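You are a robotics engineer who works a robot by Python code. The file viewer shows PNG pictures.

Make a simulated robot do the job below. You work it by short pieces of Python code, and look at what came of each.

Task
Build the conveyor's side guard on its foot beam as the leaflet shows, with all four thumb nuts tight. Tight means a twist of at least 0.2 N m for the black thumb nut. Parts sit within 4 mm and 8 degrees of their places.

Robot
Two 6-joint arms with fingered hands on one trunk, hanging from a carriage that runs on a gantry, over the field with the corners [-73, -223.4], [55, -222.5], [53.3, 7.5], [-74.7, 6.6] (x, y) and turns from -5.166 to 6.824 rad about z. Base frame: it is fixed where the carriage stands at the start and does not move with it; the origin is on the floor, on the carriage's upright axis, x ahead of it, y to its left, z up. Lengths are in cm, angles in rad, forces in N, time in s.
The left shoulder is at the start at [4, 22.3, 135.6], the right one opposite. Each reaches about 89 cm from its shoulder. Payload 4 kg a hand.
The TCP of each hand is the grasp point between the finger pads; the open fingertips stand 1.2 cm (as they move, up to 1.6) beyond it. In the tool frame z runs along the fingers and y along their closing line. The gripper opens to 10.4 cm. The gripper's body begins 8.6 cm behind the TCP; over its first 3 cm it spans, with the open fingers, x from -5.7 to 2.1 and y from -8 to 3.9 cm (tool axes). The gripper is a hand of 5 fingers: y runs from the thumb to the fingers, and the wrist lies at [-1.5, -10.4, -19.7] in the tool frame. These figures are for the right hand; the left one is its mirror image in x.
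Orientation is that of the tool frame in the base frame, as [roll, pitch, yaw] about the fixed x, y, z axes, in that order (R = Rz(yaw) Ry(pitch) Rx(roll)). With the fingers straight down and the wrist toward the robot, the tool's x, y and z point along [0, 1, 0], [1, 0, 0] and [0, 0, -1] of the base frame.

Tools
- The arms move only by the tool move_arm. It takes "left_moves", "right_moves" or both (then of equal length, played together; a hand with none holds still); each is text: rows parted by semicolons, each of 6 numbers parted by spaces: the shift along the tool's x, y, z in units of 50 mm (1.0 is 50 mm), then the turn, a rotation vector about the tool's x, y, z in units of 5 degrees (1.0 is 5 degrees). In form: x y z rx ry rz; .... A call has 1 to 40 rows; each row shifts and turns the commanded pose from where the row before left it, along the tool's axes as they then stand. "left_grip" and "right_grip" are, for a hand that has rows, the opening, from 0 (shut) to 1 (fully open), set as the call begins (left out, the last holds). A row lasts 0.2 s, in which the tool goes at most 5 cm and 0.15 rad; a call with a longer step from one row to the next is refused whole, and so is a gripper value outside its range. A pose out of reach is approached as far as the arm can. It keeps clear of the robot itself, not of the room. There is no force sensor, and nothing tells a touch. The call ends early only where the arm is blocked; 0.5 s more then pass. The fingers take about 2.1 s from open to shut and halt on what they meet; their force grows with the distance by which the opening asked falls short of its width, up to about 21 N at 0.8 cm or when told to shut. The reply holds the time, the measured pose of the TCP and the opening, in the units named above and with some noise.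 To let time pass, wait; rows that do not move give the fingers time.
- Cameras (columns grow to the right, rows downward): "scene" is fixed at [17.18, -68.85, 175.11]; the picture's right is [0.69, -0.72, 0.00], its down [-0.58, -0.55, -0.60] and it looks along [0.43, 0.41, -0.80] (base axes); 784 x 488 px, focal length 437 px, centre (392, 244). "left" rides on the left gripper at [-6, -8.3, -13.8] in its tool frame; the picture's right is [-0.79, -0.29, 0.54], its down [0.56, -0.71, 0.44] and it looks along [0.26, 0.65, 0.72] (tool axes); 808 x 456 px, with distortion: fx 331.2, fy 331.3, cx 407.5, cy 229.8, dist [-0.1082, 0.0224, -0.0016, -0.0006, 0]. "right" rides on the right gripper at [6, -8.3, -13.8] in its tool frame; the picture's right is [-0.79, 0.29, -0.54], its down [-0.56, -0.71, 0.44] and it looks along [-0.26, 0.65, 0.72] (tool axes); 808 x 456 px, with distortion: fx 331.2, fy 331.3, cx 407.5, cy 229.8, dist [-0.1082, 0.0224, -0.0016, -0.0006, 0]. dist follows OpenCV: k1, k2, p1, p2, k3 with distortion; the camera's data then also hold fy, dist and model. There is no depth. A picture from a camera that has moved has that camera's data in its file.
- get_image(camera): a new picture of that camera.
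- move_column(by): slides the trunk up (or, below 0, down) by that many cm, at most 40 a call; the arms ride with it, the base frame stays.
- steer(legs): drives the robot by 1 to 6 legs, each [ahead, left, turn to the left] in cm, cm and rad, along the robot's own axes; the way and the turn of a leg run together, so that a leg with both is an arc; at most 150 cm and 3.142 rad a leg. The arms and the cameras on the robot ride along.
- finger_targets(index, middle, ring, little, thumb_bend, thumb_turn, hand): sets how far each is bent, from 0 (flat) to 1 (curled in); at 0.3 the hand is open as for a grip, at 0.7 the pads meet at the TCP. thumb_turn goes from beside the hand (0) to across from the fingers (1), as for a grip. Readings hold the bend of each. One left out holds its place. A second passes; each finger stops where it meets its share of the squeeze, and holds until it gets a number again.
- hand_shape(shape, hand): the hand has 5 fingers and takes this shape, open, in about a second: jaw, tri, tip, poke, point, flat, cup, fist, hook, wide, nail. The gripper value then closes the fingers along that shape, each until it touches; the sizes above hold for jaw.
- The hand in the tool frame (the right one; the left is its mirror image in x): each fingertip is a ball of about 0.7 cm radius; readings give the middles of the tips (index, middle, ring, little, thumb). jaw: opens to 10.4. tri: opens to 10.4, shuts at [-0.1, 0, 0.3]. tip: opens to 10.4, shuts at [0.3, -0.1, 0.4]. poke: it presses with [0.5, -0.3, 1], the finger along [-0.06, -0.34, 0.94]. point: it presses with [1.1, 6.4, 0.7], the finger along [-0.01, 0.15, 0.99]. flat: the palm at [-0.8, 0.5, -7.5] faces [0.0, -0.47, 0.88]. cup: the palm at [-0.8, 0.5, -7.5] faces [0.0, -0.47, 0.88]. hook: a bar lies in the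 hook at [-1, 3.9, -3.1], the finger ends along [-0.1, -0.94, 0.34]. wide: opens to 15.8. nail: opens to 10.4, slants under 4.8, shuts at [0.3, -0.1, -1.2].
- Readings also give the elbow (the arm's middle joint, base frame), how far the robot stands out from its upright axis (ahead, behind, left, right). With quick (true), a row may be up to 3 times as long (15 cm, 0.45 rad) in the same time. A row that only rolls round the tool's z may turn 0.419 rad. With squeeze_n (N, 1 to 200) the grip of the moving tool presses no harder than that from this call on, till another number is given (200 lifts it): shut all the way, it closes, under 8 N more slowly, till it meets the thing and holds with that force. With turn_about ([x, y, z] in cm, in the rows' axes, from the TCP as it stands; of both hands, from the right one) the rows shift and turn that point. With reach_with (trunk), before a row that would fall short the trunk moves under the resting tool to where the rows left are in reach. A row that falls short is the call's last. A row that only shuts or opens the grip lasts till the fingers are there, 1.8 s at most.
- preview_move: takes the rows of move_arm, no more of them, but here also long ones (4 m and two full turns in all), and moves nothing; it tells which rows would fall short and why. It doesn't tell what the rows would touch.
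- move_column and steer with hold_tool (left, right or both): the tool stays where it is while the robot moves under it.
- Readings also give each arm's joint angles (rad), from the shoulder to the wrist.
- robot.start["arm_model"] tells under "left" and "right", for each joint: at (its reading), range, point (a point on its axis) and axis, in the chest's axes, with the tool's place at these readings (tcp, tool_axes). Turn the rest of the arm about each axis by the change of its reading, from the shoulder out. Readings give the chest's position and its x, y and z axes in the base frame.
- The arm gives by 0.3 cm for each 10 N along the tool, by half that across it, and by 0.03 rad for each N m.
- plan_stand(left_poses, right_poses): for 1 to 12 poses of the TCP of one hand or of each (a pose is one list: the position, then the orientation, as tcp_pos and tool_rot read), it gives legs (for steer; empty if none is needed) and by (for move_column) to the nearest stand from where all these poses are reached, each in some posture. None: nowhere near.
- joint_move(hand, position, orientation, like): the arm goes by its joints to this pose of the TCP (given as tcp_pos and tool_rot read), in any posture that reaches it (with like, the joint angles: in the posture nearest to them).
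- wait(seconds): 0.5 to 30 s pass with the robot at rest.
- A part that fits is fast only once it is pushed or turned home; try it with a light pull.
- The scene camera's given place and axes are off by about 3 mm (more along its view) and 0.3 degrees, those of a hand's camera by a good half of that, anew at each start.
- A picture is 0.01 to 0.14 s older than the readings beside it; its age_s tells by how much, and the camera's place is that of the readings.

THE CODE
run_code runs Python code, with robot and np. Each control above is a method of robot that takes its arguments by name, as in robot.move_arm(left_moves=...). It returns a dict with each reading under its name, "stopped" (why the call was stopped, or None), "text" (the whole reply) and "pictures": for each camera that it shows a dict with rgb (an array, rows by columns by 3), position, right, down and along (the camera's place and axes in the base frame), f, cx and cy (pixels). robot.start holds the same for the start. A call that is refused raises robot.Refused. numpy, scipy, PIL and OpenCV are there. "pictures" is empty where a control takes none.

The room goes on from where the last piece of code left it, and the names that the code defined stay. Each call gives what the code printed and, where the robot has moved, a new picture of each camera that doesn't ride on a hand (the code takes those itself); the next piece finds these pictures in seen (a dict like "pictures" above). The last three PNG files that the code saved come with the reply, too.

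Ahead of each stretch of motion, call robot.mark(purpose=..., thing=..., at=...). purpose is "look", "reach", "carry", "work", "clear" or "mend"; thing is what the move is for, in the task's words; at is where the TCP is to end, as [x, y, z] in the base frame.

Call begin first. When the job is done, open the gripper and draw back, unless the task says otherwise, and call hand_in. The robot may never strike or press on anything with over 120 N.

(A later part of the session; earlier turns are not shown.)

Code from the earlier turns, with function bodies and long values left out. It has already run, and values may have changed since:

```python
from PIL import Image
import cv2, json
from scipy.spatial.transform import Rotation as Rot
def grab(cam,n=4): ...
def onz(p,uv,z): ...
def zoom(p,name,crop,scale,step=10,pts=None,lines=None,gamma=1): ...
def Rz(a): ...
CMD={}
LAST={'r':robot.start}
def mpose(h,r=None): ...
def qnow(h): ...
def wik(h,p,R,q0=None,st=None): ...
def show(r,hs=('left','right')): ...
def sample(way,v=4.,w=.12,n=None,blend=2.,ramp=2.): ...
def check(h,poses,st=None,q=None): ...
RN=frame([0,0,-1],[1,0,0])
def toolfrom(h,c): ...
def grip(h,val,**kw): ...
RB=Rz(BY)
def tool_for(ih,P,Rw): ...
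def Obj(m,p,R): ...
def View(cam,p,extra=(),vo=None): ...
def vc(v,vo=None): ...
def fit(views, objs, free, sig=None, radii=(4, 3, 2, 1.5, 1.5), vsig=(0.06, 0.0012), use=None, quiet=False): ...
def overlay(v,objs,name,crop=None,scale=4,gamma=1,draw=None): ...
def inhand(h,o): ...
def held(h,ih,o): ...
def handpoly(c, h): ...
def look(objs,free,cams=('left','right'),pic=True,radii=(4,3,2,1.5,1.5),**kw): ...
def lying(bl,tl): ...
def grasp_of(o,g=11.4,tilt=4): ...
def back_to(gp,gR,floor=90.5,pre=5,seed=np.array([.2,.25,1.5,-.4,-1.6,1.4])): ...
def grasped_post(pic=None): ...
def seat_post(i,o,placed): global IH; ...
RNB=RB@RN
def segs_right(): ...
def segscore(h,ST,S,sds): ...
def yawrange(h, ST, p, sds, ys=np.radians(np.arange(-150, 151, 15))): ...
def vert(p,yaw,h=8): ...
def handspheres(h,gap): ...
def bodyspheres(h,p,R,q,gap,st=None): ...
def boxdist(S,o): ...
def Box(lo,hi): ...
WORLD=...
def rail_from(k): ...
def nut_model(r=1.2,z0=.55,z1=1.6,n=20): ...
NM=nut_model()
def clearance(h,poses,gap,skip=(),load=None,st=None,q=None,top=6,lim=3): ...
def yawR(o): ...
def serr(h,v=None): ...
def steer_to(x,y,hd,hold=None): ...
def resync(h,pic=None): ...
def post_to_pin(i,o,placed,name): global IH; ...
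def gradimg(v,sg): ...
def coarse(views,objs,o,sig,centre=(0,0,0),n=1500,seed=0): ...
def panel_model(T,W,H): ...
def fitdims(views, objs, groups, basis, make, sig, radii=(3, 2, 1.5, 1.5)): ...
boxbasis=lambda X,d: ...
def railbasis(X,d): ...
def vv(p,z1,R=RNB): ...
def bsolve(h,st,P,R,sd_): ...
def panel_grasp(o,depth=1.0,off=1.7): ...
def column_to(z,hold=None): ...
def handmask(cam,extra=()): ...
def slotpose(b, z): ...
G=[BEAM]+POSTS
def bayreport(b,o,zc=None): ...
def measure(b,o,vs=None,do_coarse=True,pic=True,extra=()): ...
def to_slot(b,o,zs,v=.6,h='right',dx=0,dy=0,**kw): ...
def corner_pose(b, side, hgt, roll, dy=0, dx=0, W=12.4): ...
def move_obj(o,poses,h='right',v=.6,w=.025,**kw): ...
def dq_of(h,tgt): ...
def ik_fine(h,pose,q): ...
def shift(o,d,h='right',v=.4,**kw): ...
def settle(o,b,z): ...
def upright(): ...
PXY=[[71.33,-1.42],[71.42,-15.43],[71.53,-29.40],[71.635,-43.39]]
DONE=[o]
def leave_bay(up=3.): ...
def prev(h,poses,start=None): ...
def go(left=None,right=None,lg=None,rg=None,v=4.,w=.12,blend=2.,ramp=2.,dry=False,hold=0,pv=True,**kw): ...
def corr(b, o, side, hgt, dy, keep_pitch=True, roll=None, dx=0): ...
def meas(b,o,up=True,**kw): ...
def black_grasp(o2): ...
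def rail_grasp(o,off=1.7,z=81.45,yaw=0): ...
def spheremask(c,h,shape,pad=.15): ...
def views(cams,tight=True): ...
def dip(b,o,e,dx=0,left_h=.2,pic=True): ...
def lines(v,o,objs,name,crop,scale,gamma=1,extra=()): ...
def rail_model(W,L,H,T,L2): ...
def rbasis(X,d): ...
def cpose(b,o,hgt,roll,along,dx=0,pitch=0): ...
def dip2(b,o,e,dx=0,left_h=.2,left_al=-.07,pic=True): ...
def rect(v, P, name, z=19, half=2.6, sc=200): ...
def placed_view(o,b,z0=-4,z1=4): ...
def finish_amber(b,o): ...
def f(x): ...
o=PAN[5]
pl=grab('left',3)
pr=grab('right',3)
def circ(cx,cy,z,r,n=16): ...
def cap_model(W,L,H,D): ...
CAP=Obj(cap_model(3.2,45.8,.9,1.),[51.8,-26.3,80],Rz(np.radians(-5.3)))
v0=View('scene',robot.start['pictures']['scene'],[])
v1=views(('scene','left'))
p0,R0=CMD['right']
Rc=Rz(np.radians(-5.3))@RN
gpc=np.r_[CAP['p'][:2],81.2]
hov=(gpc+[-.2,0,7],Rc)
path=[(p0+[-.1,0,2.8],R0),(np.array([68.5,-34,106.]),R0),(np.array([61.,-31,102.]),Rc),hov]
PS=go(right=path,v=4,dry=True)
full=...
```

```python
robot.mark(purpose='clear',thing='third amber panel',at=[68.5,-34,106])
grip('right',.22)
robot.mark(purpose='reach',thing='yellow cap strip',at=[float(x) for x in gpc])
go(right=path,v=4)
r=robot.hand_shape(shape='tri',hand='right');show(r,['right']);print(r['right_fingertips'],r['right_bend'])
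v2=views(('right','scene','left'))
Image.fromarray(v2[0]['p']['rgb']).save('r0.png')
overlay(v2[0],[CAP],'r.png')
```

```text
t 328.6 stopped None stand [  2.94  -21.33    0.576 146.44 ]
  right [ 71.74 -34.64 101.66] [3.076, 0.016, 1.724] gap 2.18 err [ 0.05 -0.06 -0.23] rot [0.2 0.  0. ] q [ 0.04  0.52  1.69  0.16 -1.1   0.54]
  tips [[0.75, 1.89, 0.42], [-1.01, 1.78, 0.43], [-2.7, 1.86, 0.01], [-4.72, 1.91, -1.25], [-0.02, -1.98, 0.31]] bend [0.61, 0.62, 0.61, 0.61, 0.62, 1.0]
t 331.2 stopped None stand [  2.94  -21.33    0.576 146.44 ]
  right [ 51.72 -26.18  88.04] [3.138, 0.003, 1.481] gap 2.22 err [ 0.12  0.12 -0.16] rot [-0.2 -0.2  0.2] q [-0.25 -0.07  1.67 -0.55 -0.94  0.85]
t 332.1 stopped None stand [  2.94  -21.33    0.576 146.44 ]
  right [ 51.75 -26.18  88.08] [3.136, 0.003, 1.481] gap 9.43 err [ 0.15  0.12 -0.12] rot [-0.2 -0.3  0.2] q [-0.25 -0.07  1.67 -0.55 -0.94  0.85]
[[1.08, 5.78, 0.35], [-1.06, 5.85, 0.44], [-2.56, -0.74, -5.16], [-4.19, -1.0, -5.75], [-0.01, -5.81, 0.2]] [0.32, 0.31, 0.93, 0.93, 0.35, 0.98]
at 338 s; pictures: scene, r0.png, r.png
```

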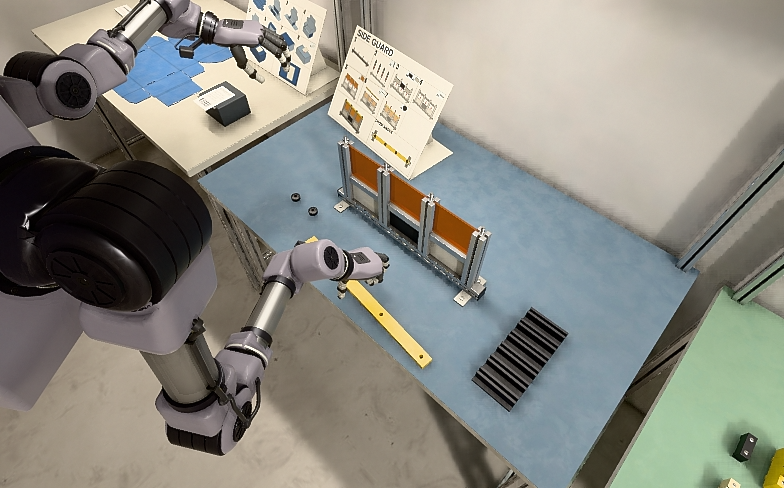

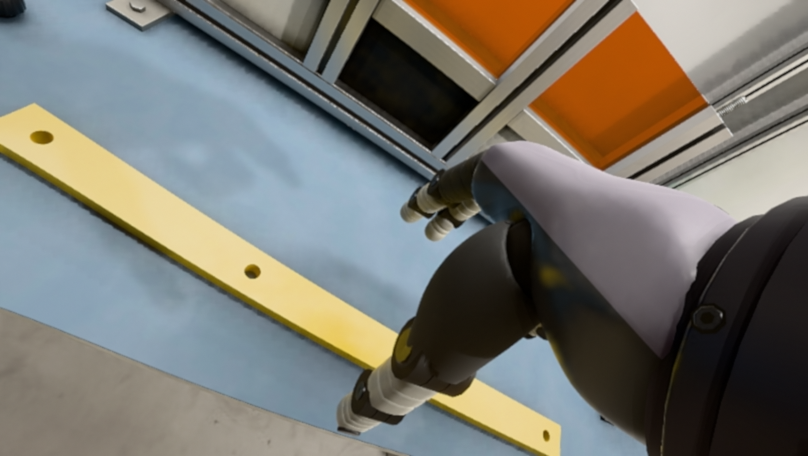

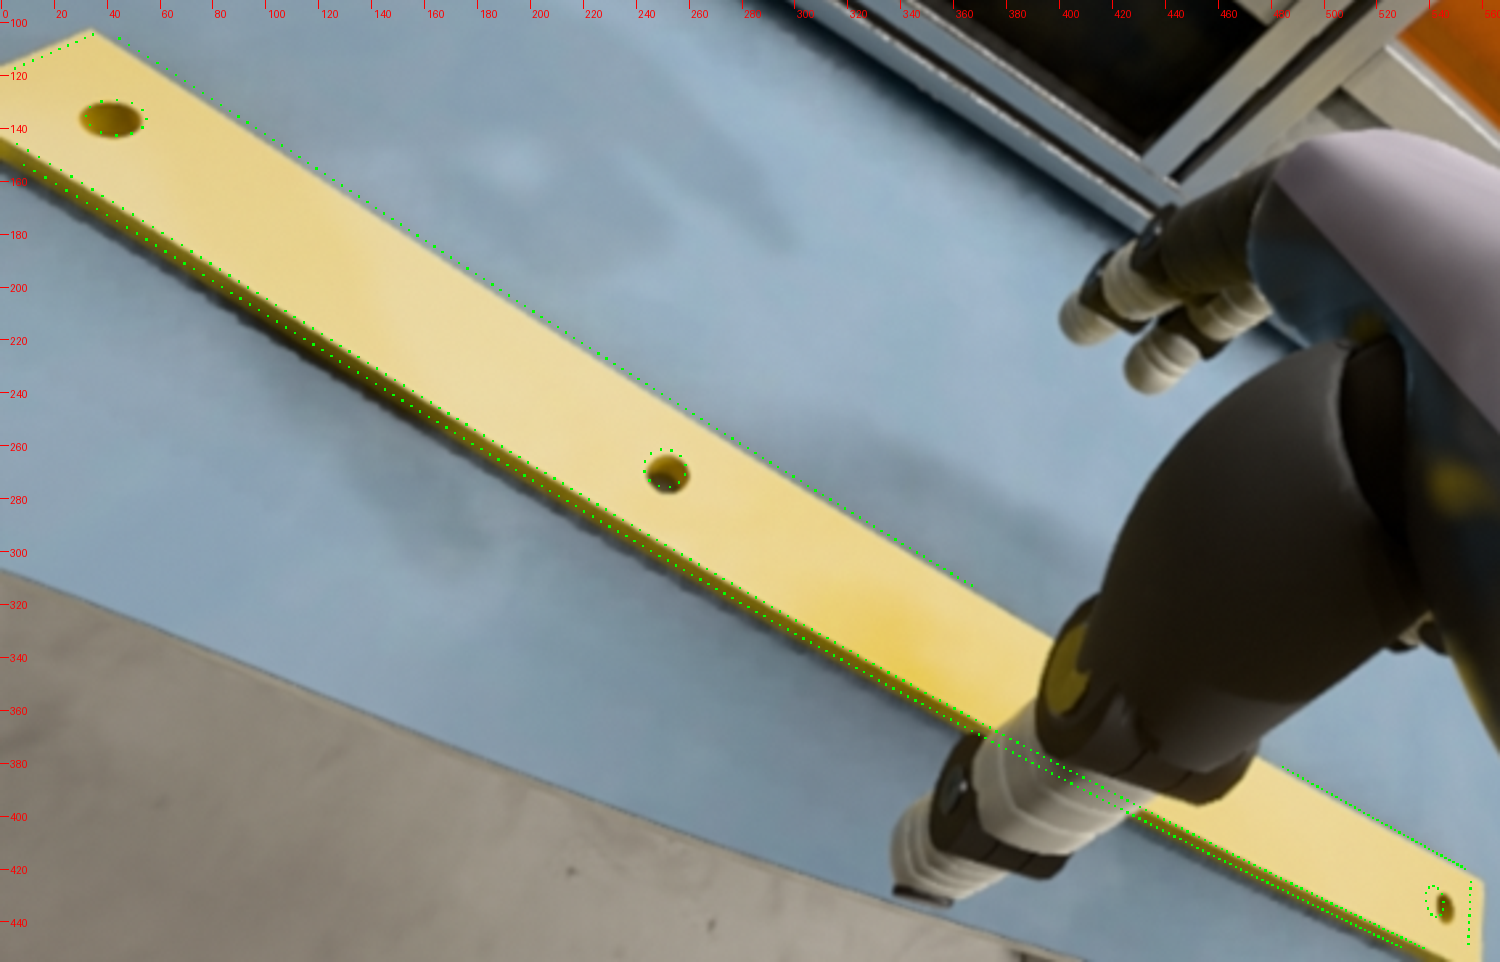

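```python
vr=v2[0]
cv2.fillPoly(vr['mask'],[np.array([[330,410],[352,365],[392,320],[420,290],[480,330],[485,395],[430,410],[400,435],[335,440]],np.int32)],1)
v0['mask'][:]=0;cv2.fillPoly(v0['mask'],[np.array([[280,200],[380,200],[380,272],[280,272]],np.int32)],1)
v1[0]['mask'][:]=0;cv2.fillPoly(v1[0]['mask'],[np.array([[357,270],[420,270],[406,330],[403,350],[345,350],[345,294],[357,294]],np.int32)],1)
upright()
vv_=[vr,v0,v1[0]]
fit(vv_,G+[CAP],[CAP],use=[CAP],sig=[[.5,.5,.02,.0005,.0005,.03]],radii=(6,4,3,2,1.5),vsig=(.15,.004))
def cbasis(X,d):
    W,L,H,D=d;hole=np.abs(X[:,0])<D/2+.05;hole&=np.abs(np.abs(X[:,1])-L/2)>.1
    cy=np.round((X[:,1]-7)/14)*14+7
    B0=np.c_[np.where(hole,0,X[:,0]/W),0*X[:,0],0*X[:,0]];B1=np.c_[0*X[:,0],np.where(hole,0,X[:,1]/L),0*X[:,0]];B2=np.c_[0*X[:,0],0*X[:,0],X[:,2]/H]
    B3=np.c_[np.where(hole,X[:,0]/D,0),np.where(hole,(X[:,1]-cy)/D,0),0*X[:,0]];return [B0,B1,B2,B3]
dims=np.array([3.2,45.8,.9,1.])
for it in range(2):
    fitdims(vv_,[CAP],[(dims,[CAP])],cbasis,cap_model,[.5,.5,.01,.0005,.0005,.03])
    fit(vv_,G+[CAP],[CAP],use=[CAP],sig=[[.5,.5,.01,.0005,.0005,.03]],radii=(2,1.5),vsig=(.15,.004))
overlay(vr,[CAP],'r.png')
zoom(vr['p'],'h.png',(225,245,285,295),16,10)
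```

```text
fit [('r', 388, 0.36), ('s', 212, 0.3), ('s', 191, 0.27)]
  p [ 51.97 -26.19  79.99] +- [0.14 0.15 0.02] rot vs beam [ 0.    0.01 -5.73] +- [0.03 0.03 0.14]
  vo [[0.2, -0.05, -0.23, -0.29, -0.39, -0.13], [-0.0, -0.02, 0.0, -0.07, -0.0, 0.04], [-0.01, -0.03, 0.05, -0.05, -0.03, 0.06]]
[array([ 3.117, 45.997,  1.106,  0.925])] [0.011 0.056 0.023 0.034]
fit [('r', 393, 0.08), ('s', 212, 0.16), ('s', 191, 0.18)]
  p [ 51.8  -26.23  79.99] +- [0.14 0.15 0.01] rot vs beam [-0.02  0.01 -5.74] +- [0.03 0.03 0.14]
  vo [[0.18, -0.09, -0.2, -0.12, -0.13, -0.08], [-0.0, -0.01, 0.01, -0.05, 0.01, 0.02], [-0.0, -0.02, 0.02, -0.04, 0.0, 0.02]]
[array([ 3.106, 46.038,  1.112,  0.92 ])] [0.01  0.054 0.022 0.034]
fit [('r', 394, 0.07), ('s', 213, 0.17), ('s', 191, 0.21)]
  p [ 51.77 -26.24  79.99] +- [0.14 0.15 0.01] rot vs beam [-0.02  0.01 -5.74] +- [0.03 0.03 0.14]
  vo [[0.17, -0.09, -0.2, -0.07, -0.11, -0.07], [-0.0, -0.01, 0.01, -0.04, 0.01, 0.02], [-0.0, -0.01, 0.01, -0.03, 0.01, 0.02]]
at 338 s; pictures: r.png, h.png
```

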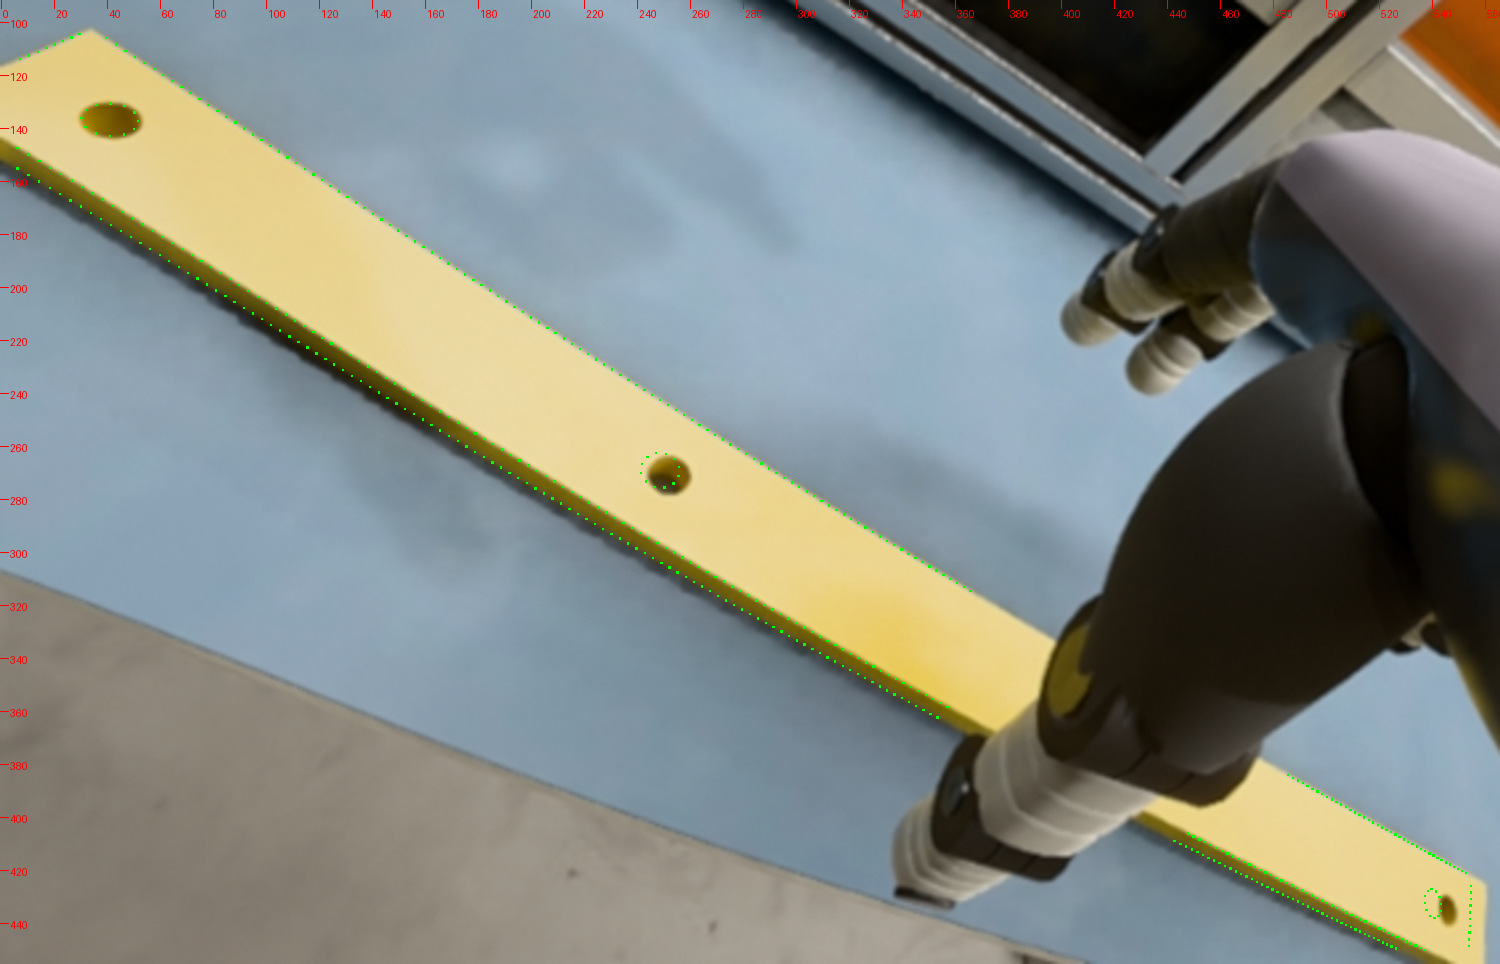

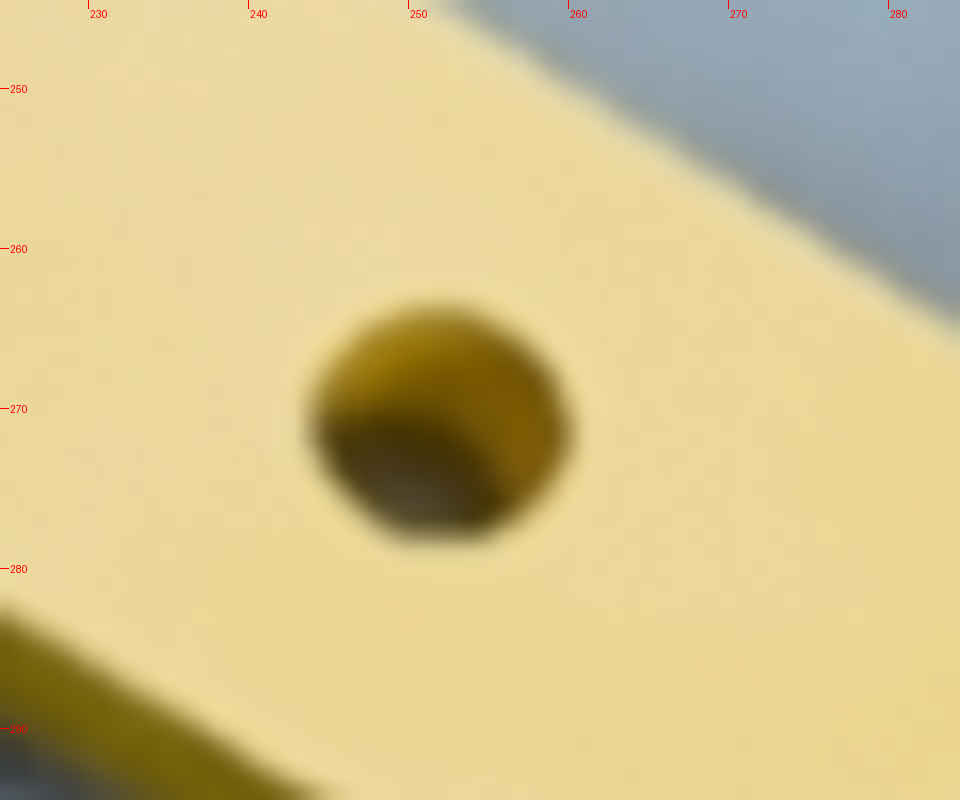

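```python
zoom(vr['p'],'a.png',(0,90,80,160),12,10);zoom(vr['p'],'b.png',(510,400,580,456),14,10)
vr['vo'][:]=0;c=vc(vr)
def blob(img,u,v,r):
    a=img[v-r:v+r+1,u-r:u+r+1].astype(float);g=a[...,0];bg=np.percentile(g,80);w=np.clip((bg-g-15)/40,0,1)
    n,lab=cv2.connectedComponents((w>0).astype(np.uint8));w=w*(lab==lab[r,r]);yy,xx=np.mgrid[-r:r+1,-r:r+1]
    return np.array([u+(w*xx).sum()/w.sum(),v+(w*yy).sum()/w.sum()]),w.sum()
H=[blob(vr['p']['rgb'],*a) for a in[(41,137,16),(252,271,12),(546,434,8)]];print(H)
for z in(80.8,81.,81.2):
    P=np.array([onz(c,h[0],z) for h in H]);print(z,P.round(2).tolist(),np.linalg.norm(np.diff(P,axis=0),axis=1).round(2),np.degrees(np.arctan2(*(P[0]-P[2])[:2])))
cs=vc(v1[0],np.zeros(6))
HS=[blob(v1[0]['p']['rgb'],313,243,3),blob(v1[0]['p']['rgb'],345,276,3),blob(v0['p']['rgb'],381,314,3),blob(v1[0]['p']['rgb'],421,356,3)]
for z in(80.8,81.,81.2):
    P=np.array([onz(cs,h[0],z) for h in HS]);print(z,P.round(2).tolist(),np.linalg.norm(np.diff(P,axis=0),axis=1).round(2))
print(toolfrom('right',vr['p'])[0],mpose('right')[0])
```

```text
[(array([ 41.657, 136.938]), np.float64(258.475)), (array([252.063, 271.276]), np.float64(197.35)), (array([545.795, 435.25 ]), np.float64(66.8))]
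80.8 [[53.67, -5.31, 80.8], [52.35, -19.48, 80.8], [49.75, -47.9, 80.8]] [14.23 28.55] 5.257285829002946
81.0 [[53.58, -5.45, 81.0], [52.27, -19.48, 81.0], [49.7, -47.64, 81.0]] [14.09 28.28] 5.257285829002943
81.2 [[53.48, -5.58, 81.2], [52.19, -19.48, 81.2], [49.64, -47.37, 81.2]] [13.96 28.01] 5.2572858290029405
80.8 [[53.76, -5.21, 80.8], [52.53, -19.13, 80.8], [51.18, -33.22, 80.8], [49.84, -47.14, 80.8]] [13.97 14.15 13.99]
81.0 [[53.69, -5.35, 81.0], [52.46, -19.23, 81.0], [51.11, -33.29, 81.0], [49.77, -47.19, 81.0]] [13.94 14.12 13.96]
81.2 [[53.61, -5.48, 81.2], [52.38, -19.34, 81.2], [51.03, -33.37, 81.2], [49.7, -47.23, 81.2]] [13.91 14.09 13.93]
[ 51.696 -26.41   88.014] [ 51.75 -26.18  88.08]
at 338 s; pictures: a.png, b.png
```

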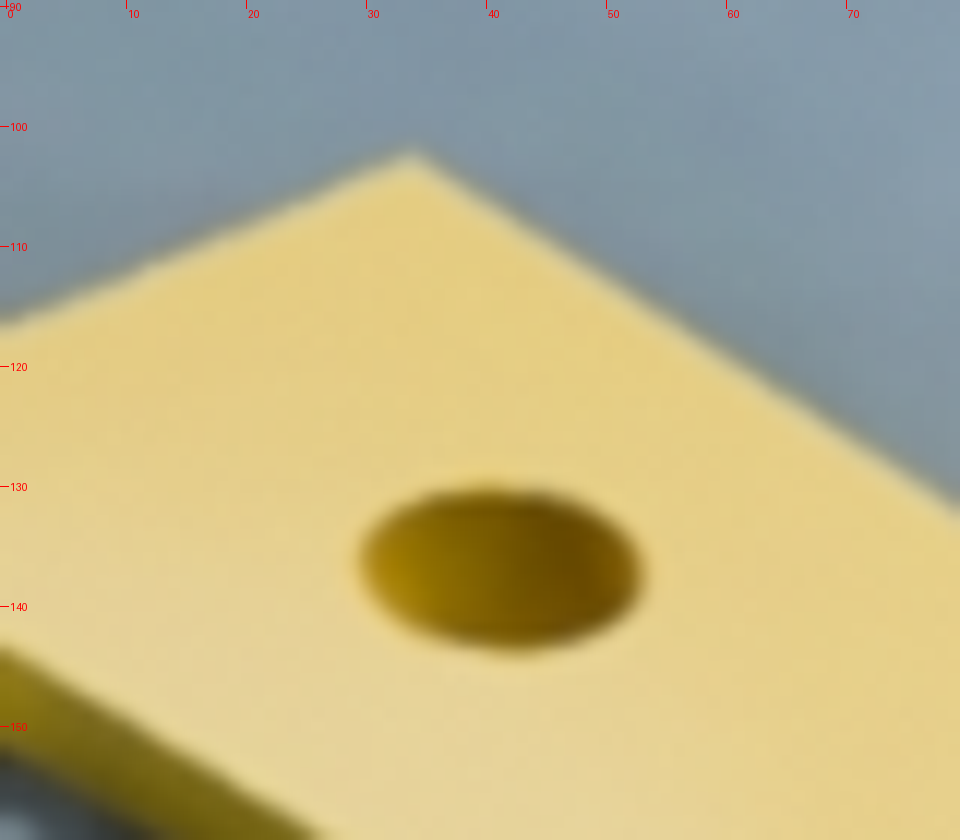

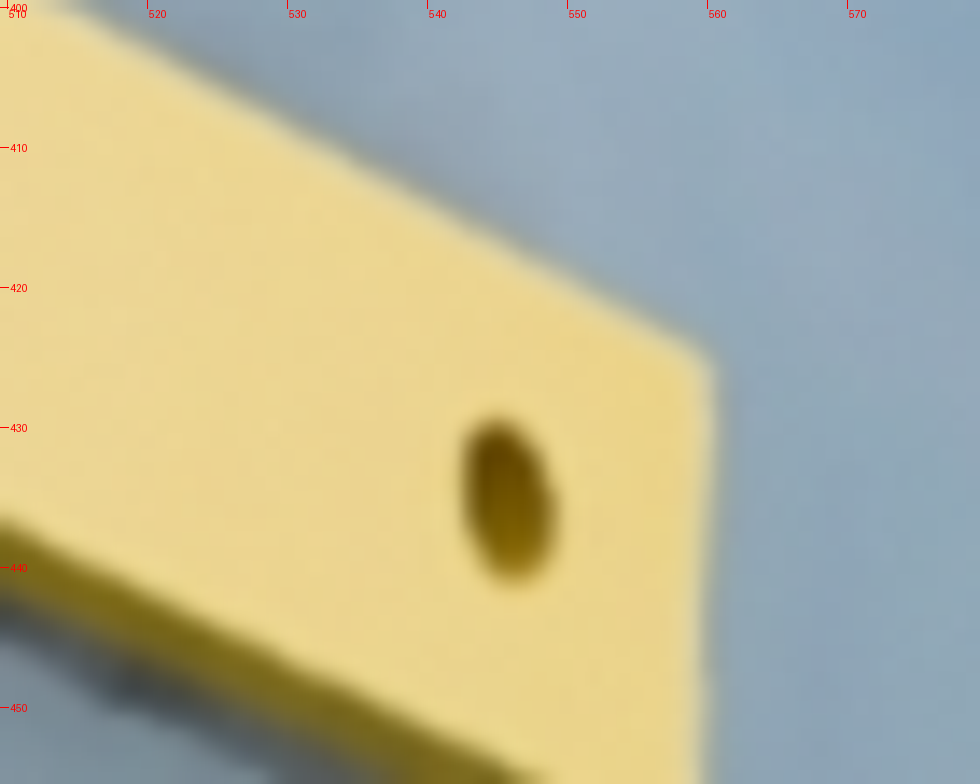

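```python
dims=np.array([3.1,46.,1.15,.96]);CAP['m']=cap_model(*dims);CAP['p']=np.array([51.58,-26.48,80]);CAP['R']=Rz(np.radians(-5.26))
for v in vv_: v['vo'][:]=0
for it in range(3):
    fit(vv_,G+[CAP],[CAP],use=[CAP],sig=[[.5,.5,.01,.0005,.0005,.03]],radii=(2,1.5),vsig=(.1,.003))
    fitdims(vv_,[CAP],[(dims,[CAP])],cbasis,cap_model,[.5,.5,.01,.0005,.0005,.03],radii=(2,1.5))
overlay(vr,[CAP],'r.png')
print(CAP['p'],np.degrees(np.arctan2(CAP['R'][1,0],CAP['R'][0,0])))
```

```text
fit [('r', 412, 0.29), ('s', 213, 0.16), ('s', 191, 0.17)]
  p [ 51.65 -26.37  80.  ] +- [0.1  0.1  0.01] rot vs beam [-0.   0.  -5.7] +- [0.03 0.03 0.11]
  vo [[0.01, -0.01, -0.01, -0.12, 0.08, -0.09], [-0.0, 0.01, 0.0, 0.02, -0.0, -0.02], [-0.0, 0.01, 0.0, 0.02, -0.01, -0.02]]
[array([ 3.054, 46.096,  1.138,  0.945])] [0.01  0.049 0.018 0.024]
fit [('r', 412, 0.08), ('s', 213, 0.23), ('s', 191, 0.24)]
  p [ 51.6  -26.38  80.01] +- [0.1  0.1  0.01] rot vs beam [-0.02 -0.   -5.75] +- [0.03 0.03 0.11]
  vo [[-0.0, -0.02, -0.0, -0.03, 0.08, -0.09], [-0.0, 0.01, -0.0, 0.05, 0.01, 0.01], [0.0, 0.01, -0.01, 0.05, 0.02, 0.0]]
[array([ 3.051, 46.091,  1.126,  0.945])] [0.009 0.049 0.018 0.024]
fit [('r', 412, 0.06), ('s', 213, 0.24), ('s', 191, 0.26)]
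  p [ 51.6  -26.39  80.02] +- [0.1  0.1  0.01] rot vs beam [-0.03 -0.01 -5.75] +- [0.03 0.03 0.11]
  vo [[-0.01, -0.02, 0.01, -0.02, 0.06, -0.09], [0.0, 0.01, -0.0, 0.06, 0.02, 0.02], [0.0, 0.01, -0.01, 0.06, 0.02, -0.0]]
[array([ 3.05 , 46.078,  1.117,  0.947])] [0.009 0.049 0.018 0.024]
[ 51.6   -26.386  80.021] -5.336561028797754
at 338 s; pictures: r.png
```

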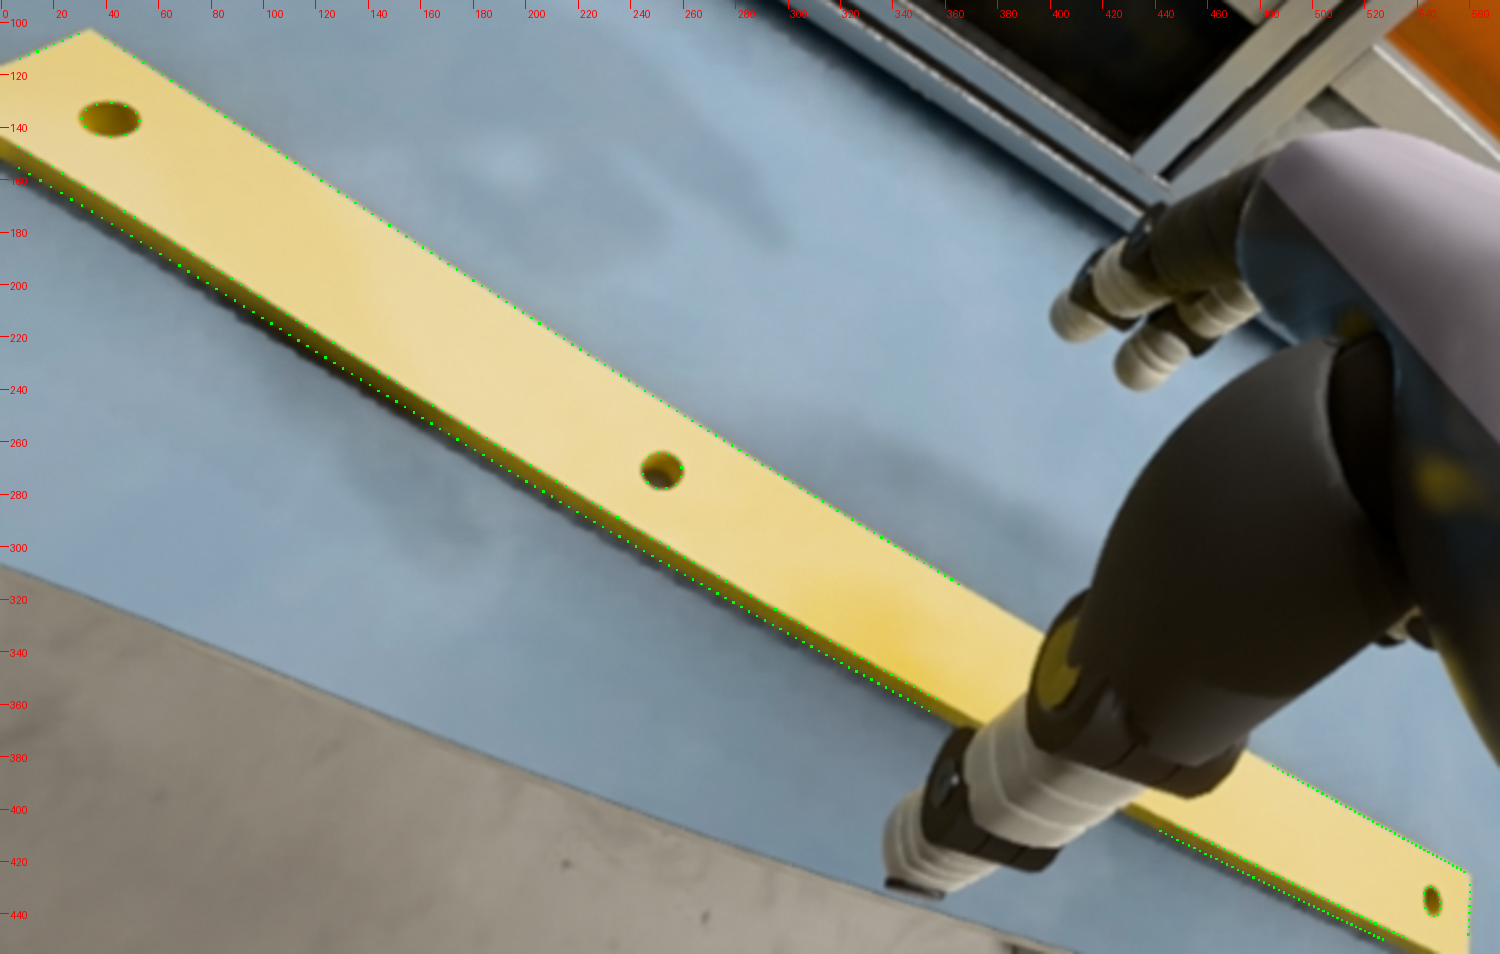

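```python
CAP['m']=cap_model(3.04,46.05,1.08,.96);CAP['p'][2]=80.02
Rc=Rz(np.radians(-5.33))@RN
gpc=np.array([51.5,-26.27,81.42])
go(right=[(gpc+[0,0,2],Rc),(gpc,Rc)],rg=.43,v=1.1,blend=.3)
pz=toolfrom('right',grab('right',2))[0];print(pz,LAST['r']['right_fingertips'])
if abs(pz[2]-81.28)<.2:
    grip('right',0)
    WORLD.pop('cap')
    robot.mark(purpose='carry',thing='yellow cap strip',at=[71.5,-22.4,103.9])
    ih=inhand('right',CAP)
    go(right=[(gpc+[0,0,3],Rc)],v=.8);held('right',ih,CAP)
    print(LAST['r']['right_fingertips'])
v2=views(('right','scene'))
Image.fromarray(v2[0]['p']['rgb']).save('r0.png')
overlay(v2[0],[CAP],'r.png')
```

```text
t 341.6 stopped None stand [  2.94  -21.32    0.576 146.44 ]
  right [ 51.54 -26.22  81.35] [3.137, 0.004, 1.481] gap 4.54 err [ 0.04  0.05 -0.07] rot [-0.3 -0.2  0.2] q [-0.21 -0.05  1.39 -0.65 -0.75  1.03]
[ 51.452 -26.15   81.286] [[0.8, 2.8, 0.4], [-1.05, 2.98, 0.45], [-2.61, -0.75, -5.59], [-4.26, -0.99, -6.11], [-0.07, -3.11, 0.29]]
t 343.3 stopped None stand [  2.95  -21.32    0.576 146.44 ]
  right [ 51.59 -26.22  81.37] [3.138, 0.003, 1.478] gap 2.41 err [ 0.09  0.05 -0.05] rot [-0.2 -0.2  0. ] q [-0.21 -0.05  1.39 -0.65 -0.75  1.03]
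  tips [[0.71, 2.01, 0.44], [-0.96, 1.98, 0.52], [-2.64, -0.67, -6.14], [-4.22, -1.02, -6.63], [0.05, -1.86, 0.29]] bend [0.6, 0.6, 0.99, 0.99, 0.61, 1.0]
t 345.0 stopped None stand [  2.92  -21.32    0.576 146.44 ]
  right [ 51.67 -26.22  84.43] [3.137, 0.003, 1.48] gap 2.35 err [0.17 0.05 0.01] rot [-0.2 -0.2  0.1] q [-0.23 -0.06  1.53 -0.6  -0.83  0.94]
[[0.71, 2.01, 0.44], [-0.96, 1.98, 0.52], [-2.66, -0.38, -6.55], [-4.35, -0.78, -7.04], [0.05, -1.86, 0.29]]
at 345 s; pictures: scene, r0.png, r.png
```

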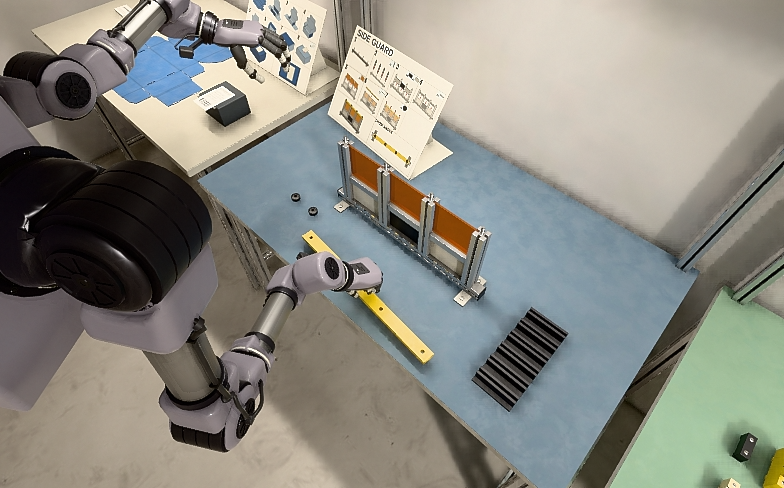

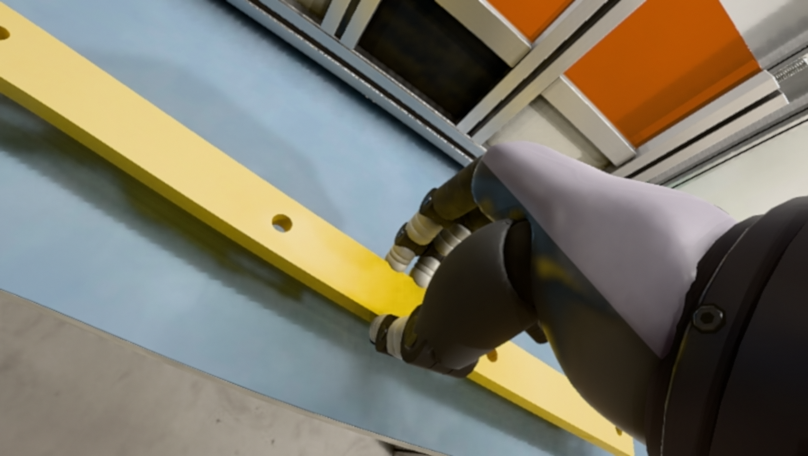

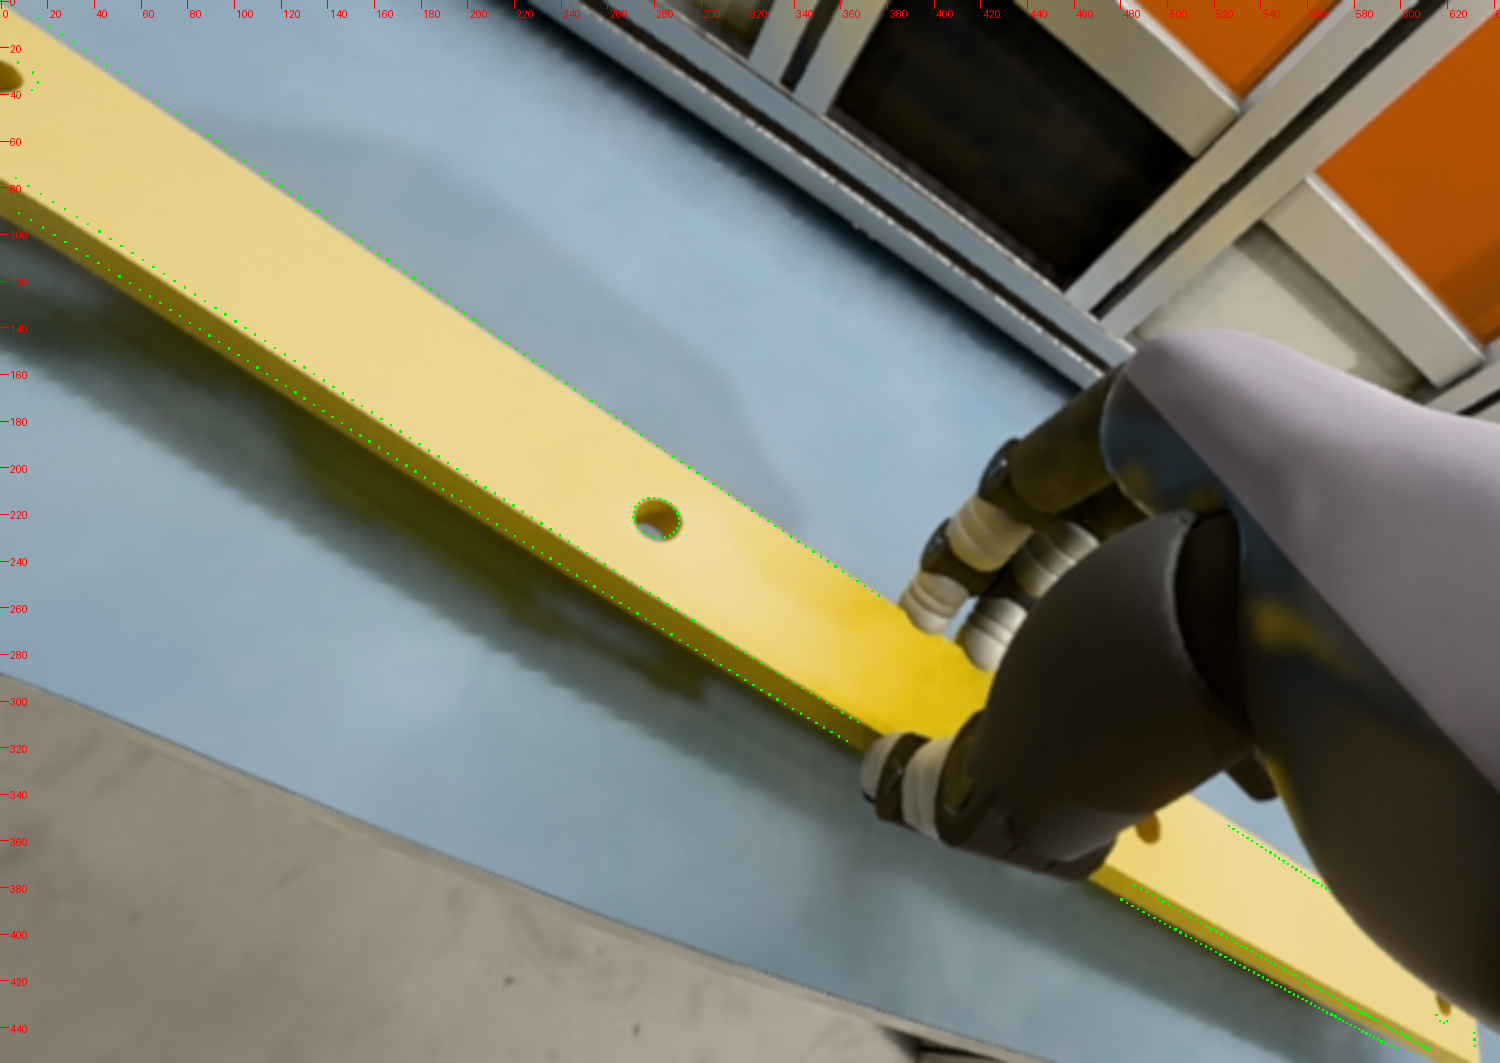

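```python
CMASK=np.array([[365,345],[366,318],[384,310],[420,304],[420,290],[380,262],[392,225],[430,183],[470,160],[500,135],[808,190],[808,456],[640,456],[632,428],[600,415],[565,380],[548,348],[527,335],[485,358],[468,382],[410,368]],np.int32)
def capviews(cams):
    vs=views(cams,tight=False)
    for v in vs:
        if v['cam']=='right':
            m=np.zeros(v['mask'].shape,np.uint8);cv2.fillPoly(m,[CMASK],1);v['mask']=cv2.dilate(m,np.ones((3,3),np.uint8))
        elif v['cam']=='left': v['mask']=np.maximum(handmask('left',()),spheremask(vc(v),'right',v['mask'].shape))
        else: v['mask']=np.maximum(spheremask(vc(v),'right',v['mask'].shape),spheremask(vc(v),'left',v['mask'].shape))
    return vs
v2=capviews(('right','scene'))
CAP['R']=Rz(np.radians(.6))@CAP['R']
coarse(v2,[CAP],CAP,[.1,.1,.1,.01,.02,.01],(0,0,.5),n=1500)
fit(v2,[CAP],[CAP],sig=[[.3,.3,.3,.03,.08,.03]],radii=(3,2,1.5,1.5))
overlay(v2[0],[CAP],'r.png');overlay(v2[1],[CAP],'s.png')
pt,Rt=toolfrom('right',v2[0]['p'])
ih=(Rt.T@(CAP['p']-pt),Rt.T@CAP['R']);print(ih[0],np.degrees(Rot.from_matrix(RN@ih[1]).as_rotvec()))
CC=np.r_[np.mean(PXY,0),102.6];print(CC)
hv=tool_for(ih,CC+[0,0,3.0],RB);print(hv[0])
path=[(np.array([54,-26,92.]),Rc),(np.array([61.,-24,104.]),hv[1]),(np.array([65.,-23,108.]),hv[1]),hv]
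PS=go(right=path,v=2.5,dry=True)
clearance('right',PS['right'],2.4,load=(ih,CAP['m']))
```

```text
coarse [-0.06 -0.06  0.12] [ 0.2 -0.2  0.2]
fit [('r', 387, 0.12), ('s', 193, 0.26)]
  p [ 51.43 -26.44  83.27] +- [0.06 0.06 0.07] rot vs beam [ 0.59  2.1  -4.87] +- [0.13 0.34 0.08]
  vo [[-0.01, 0.01, 0.01, 0.0, -0.01, -0.0], [-0.0, -0.01, -0.01, -0.02, 0.01, 0.0]]
[-0.119 -0.099  1.107] [0.76  2.328 0.702]
[ 71.479 -22.41  102.6  ]
[ 71.534 -22.277 106.709]
right n 16 margin 0.34 smin 0.34 dq 0.09 q [ 0.33  0.14  1.62 -0.24 -1.37  0.55]
  preview: every row is in reach
right fingertips at the last pose, as now bent (base frame): [[73.6, -21.6, 106.2], [73.6, -23.3, 106.3], [70.9, -24.9, 113.2], [70.5, -26.4, 113.6], [69.7, -22.2, 106.2]]
  clearance: [('post1', 'load', 1.3, 14), ('post4', 'load', 1.3, 14), ('post3', 'load', 1.3, 14), ('post2', 'load', 1.3, 14)]
at 345 s; pictures: scene, r.png, s.png
```

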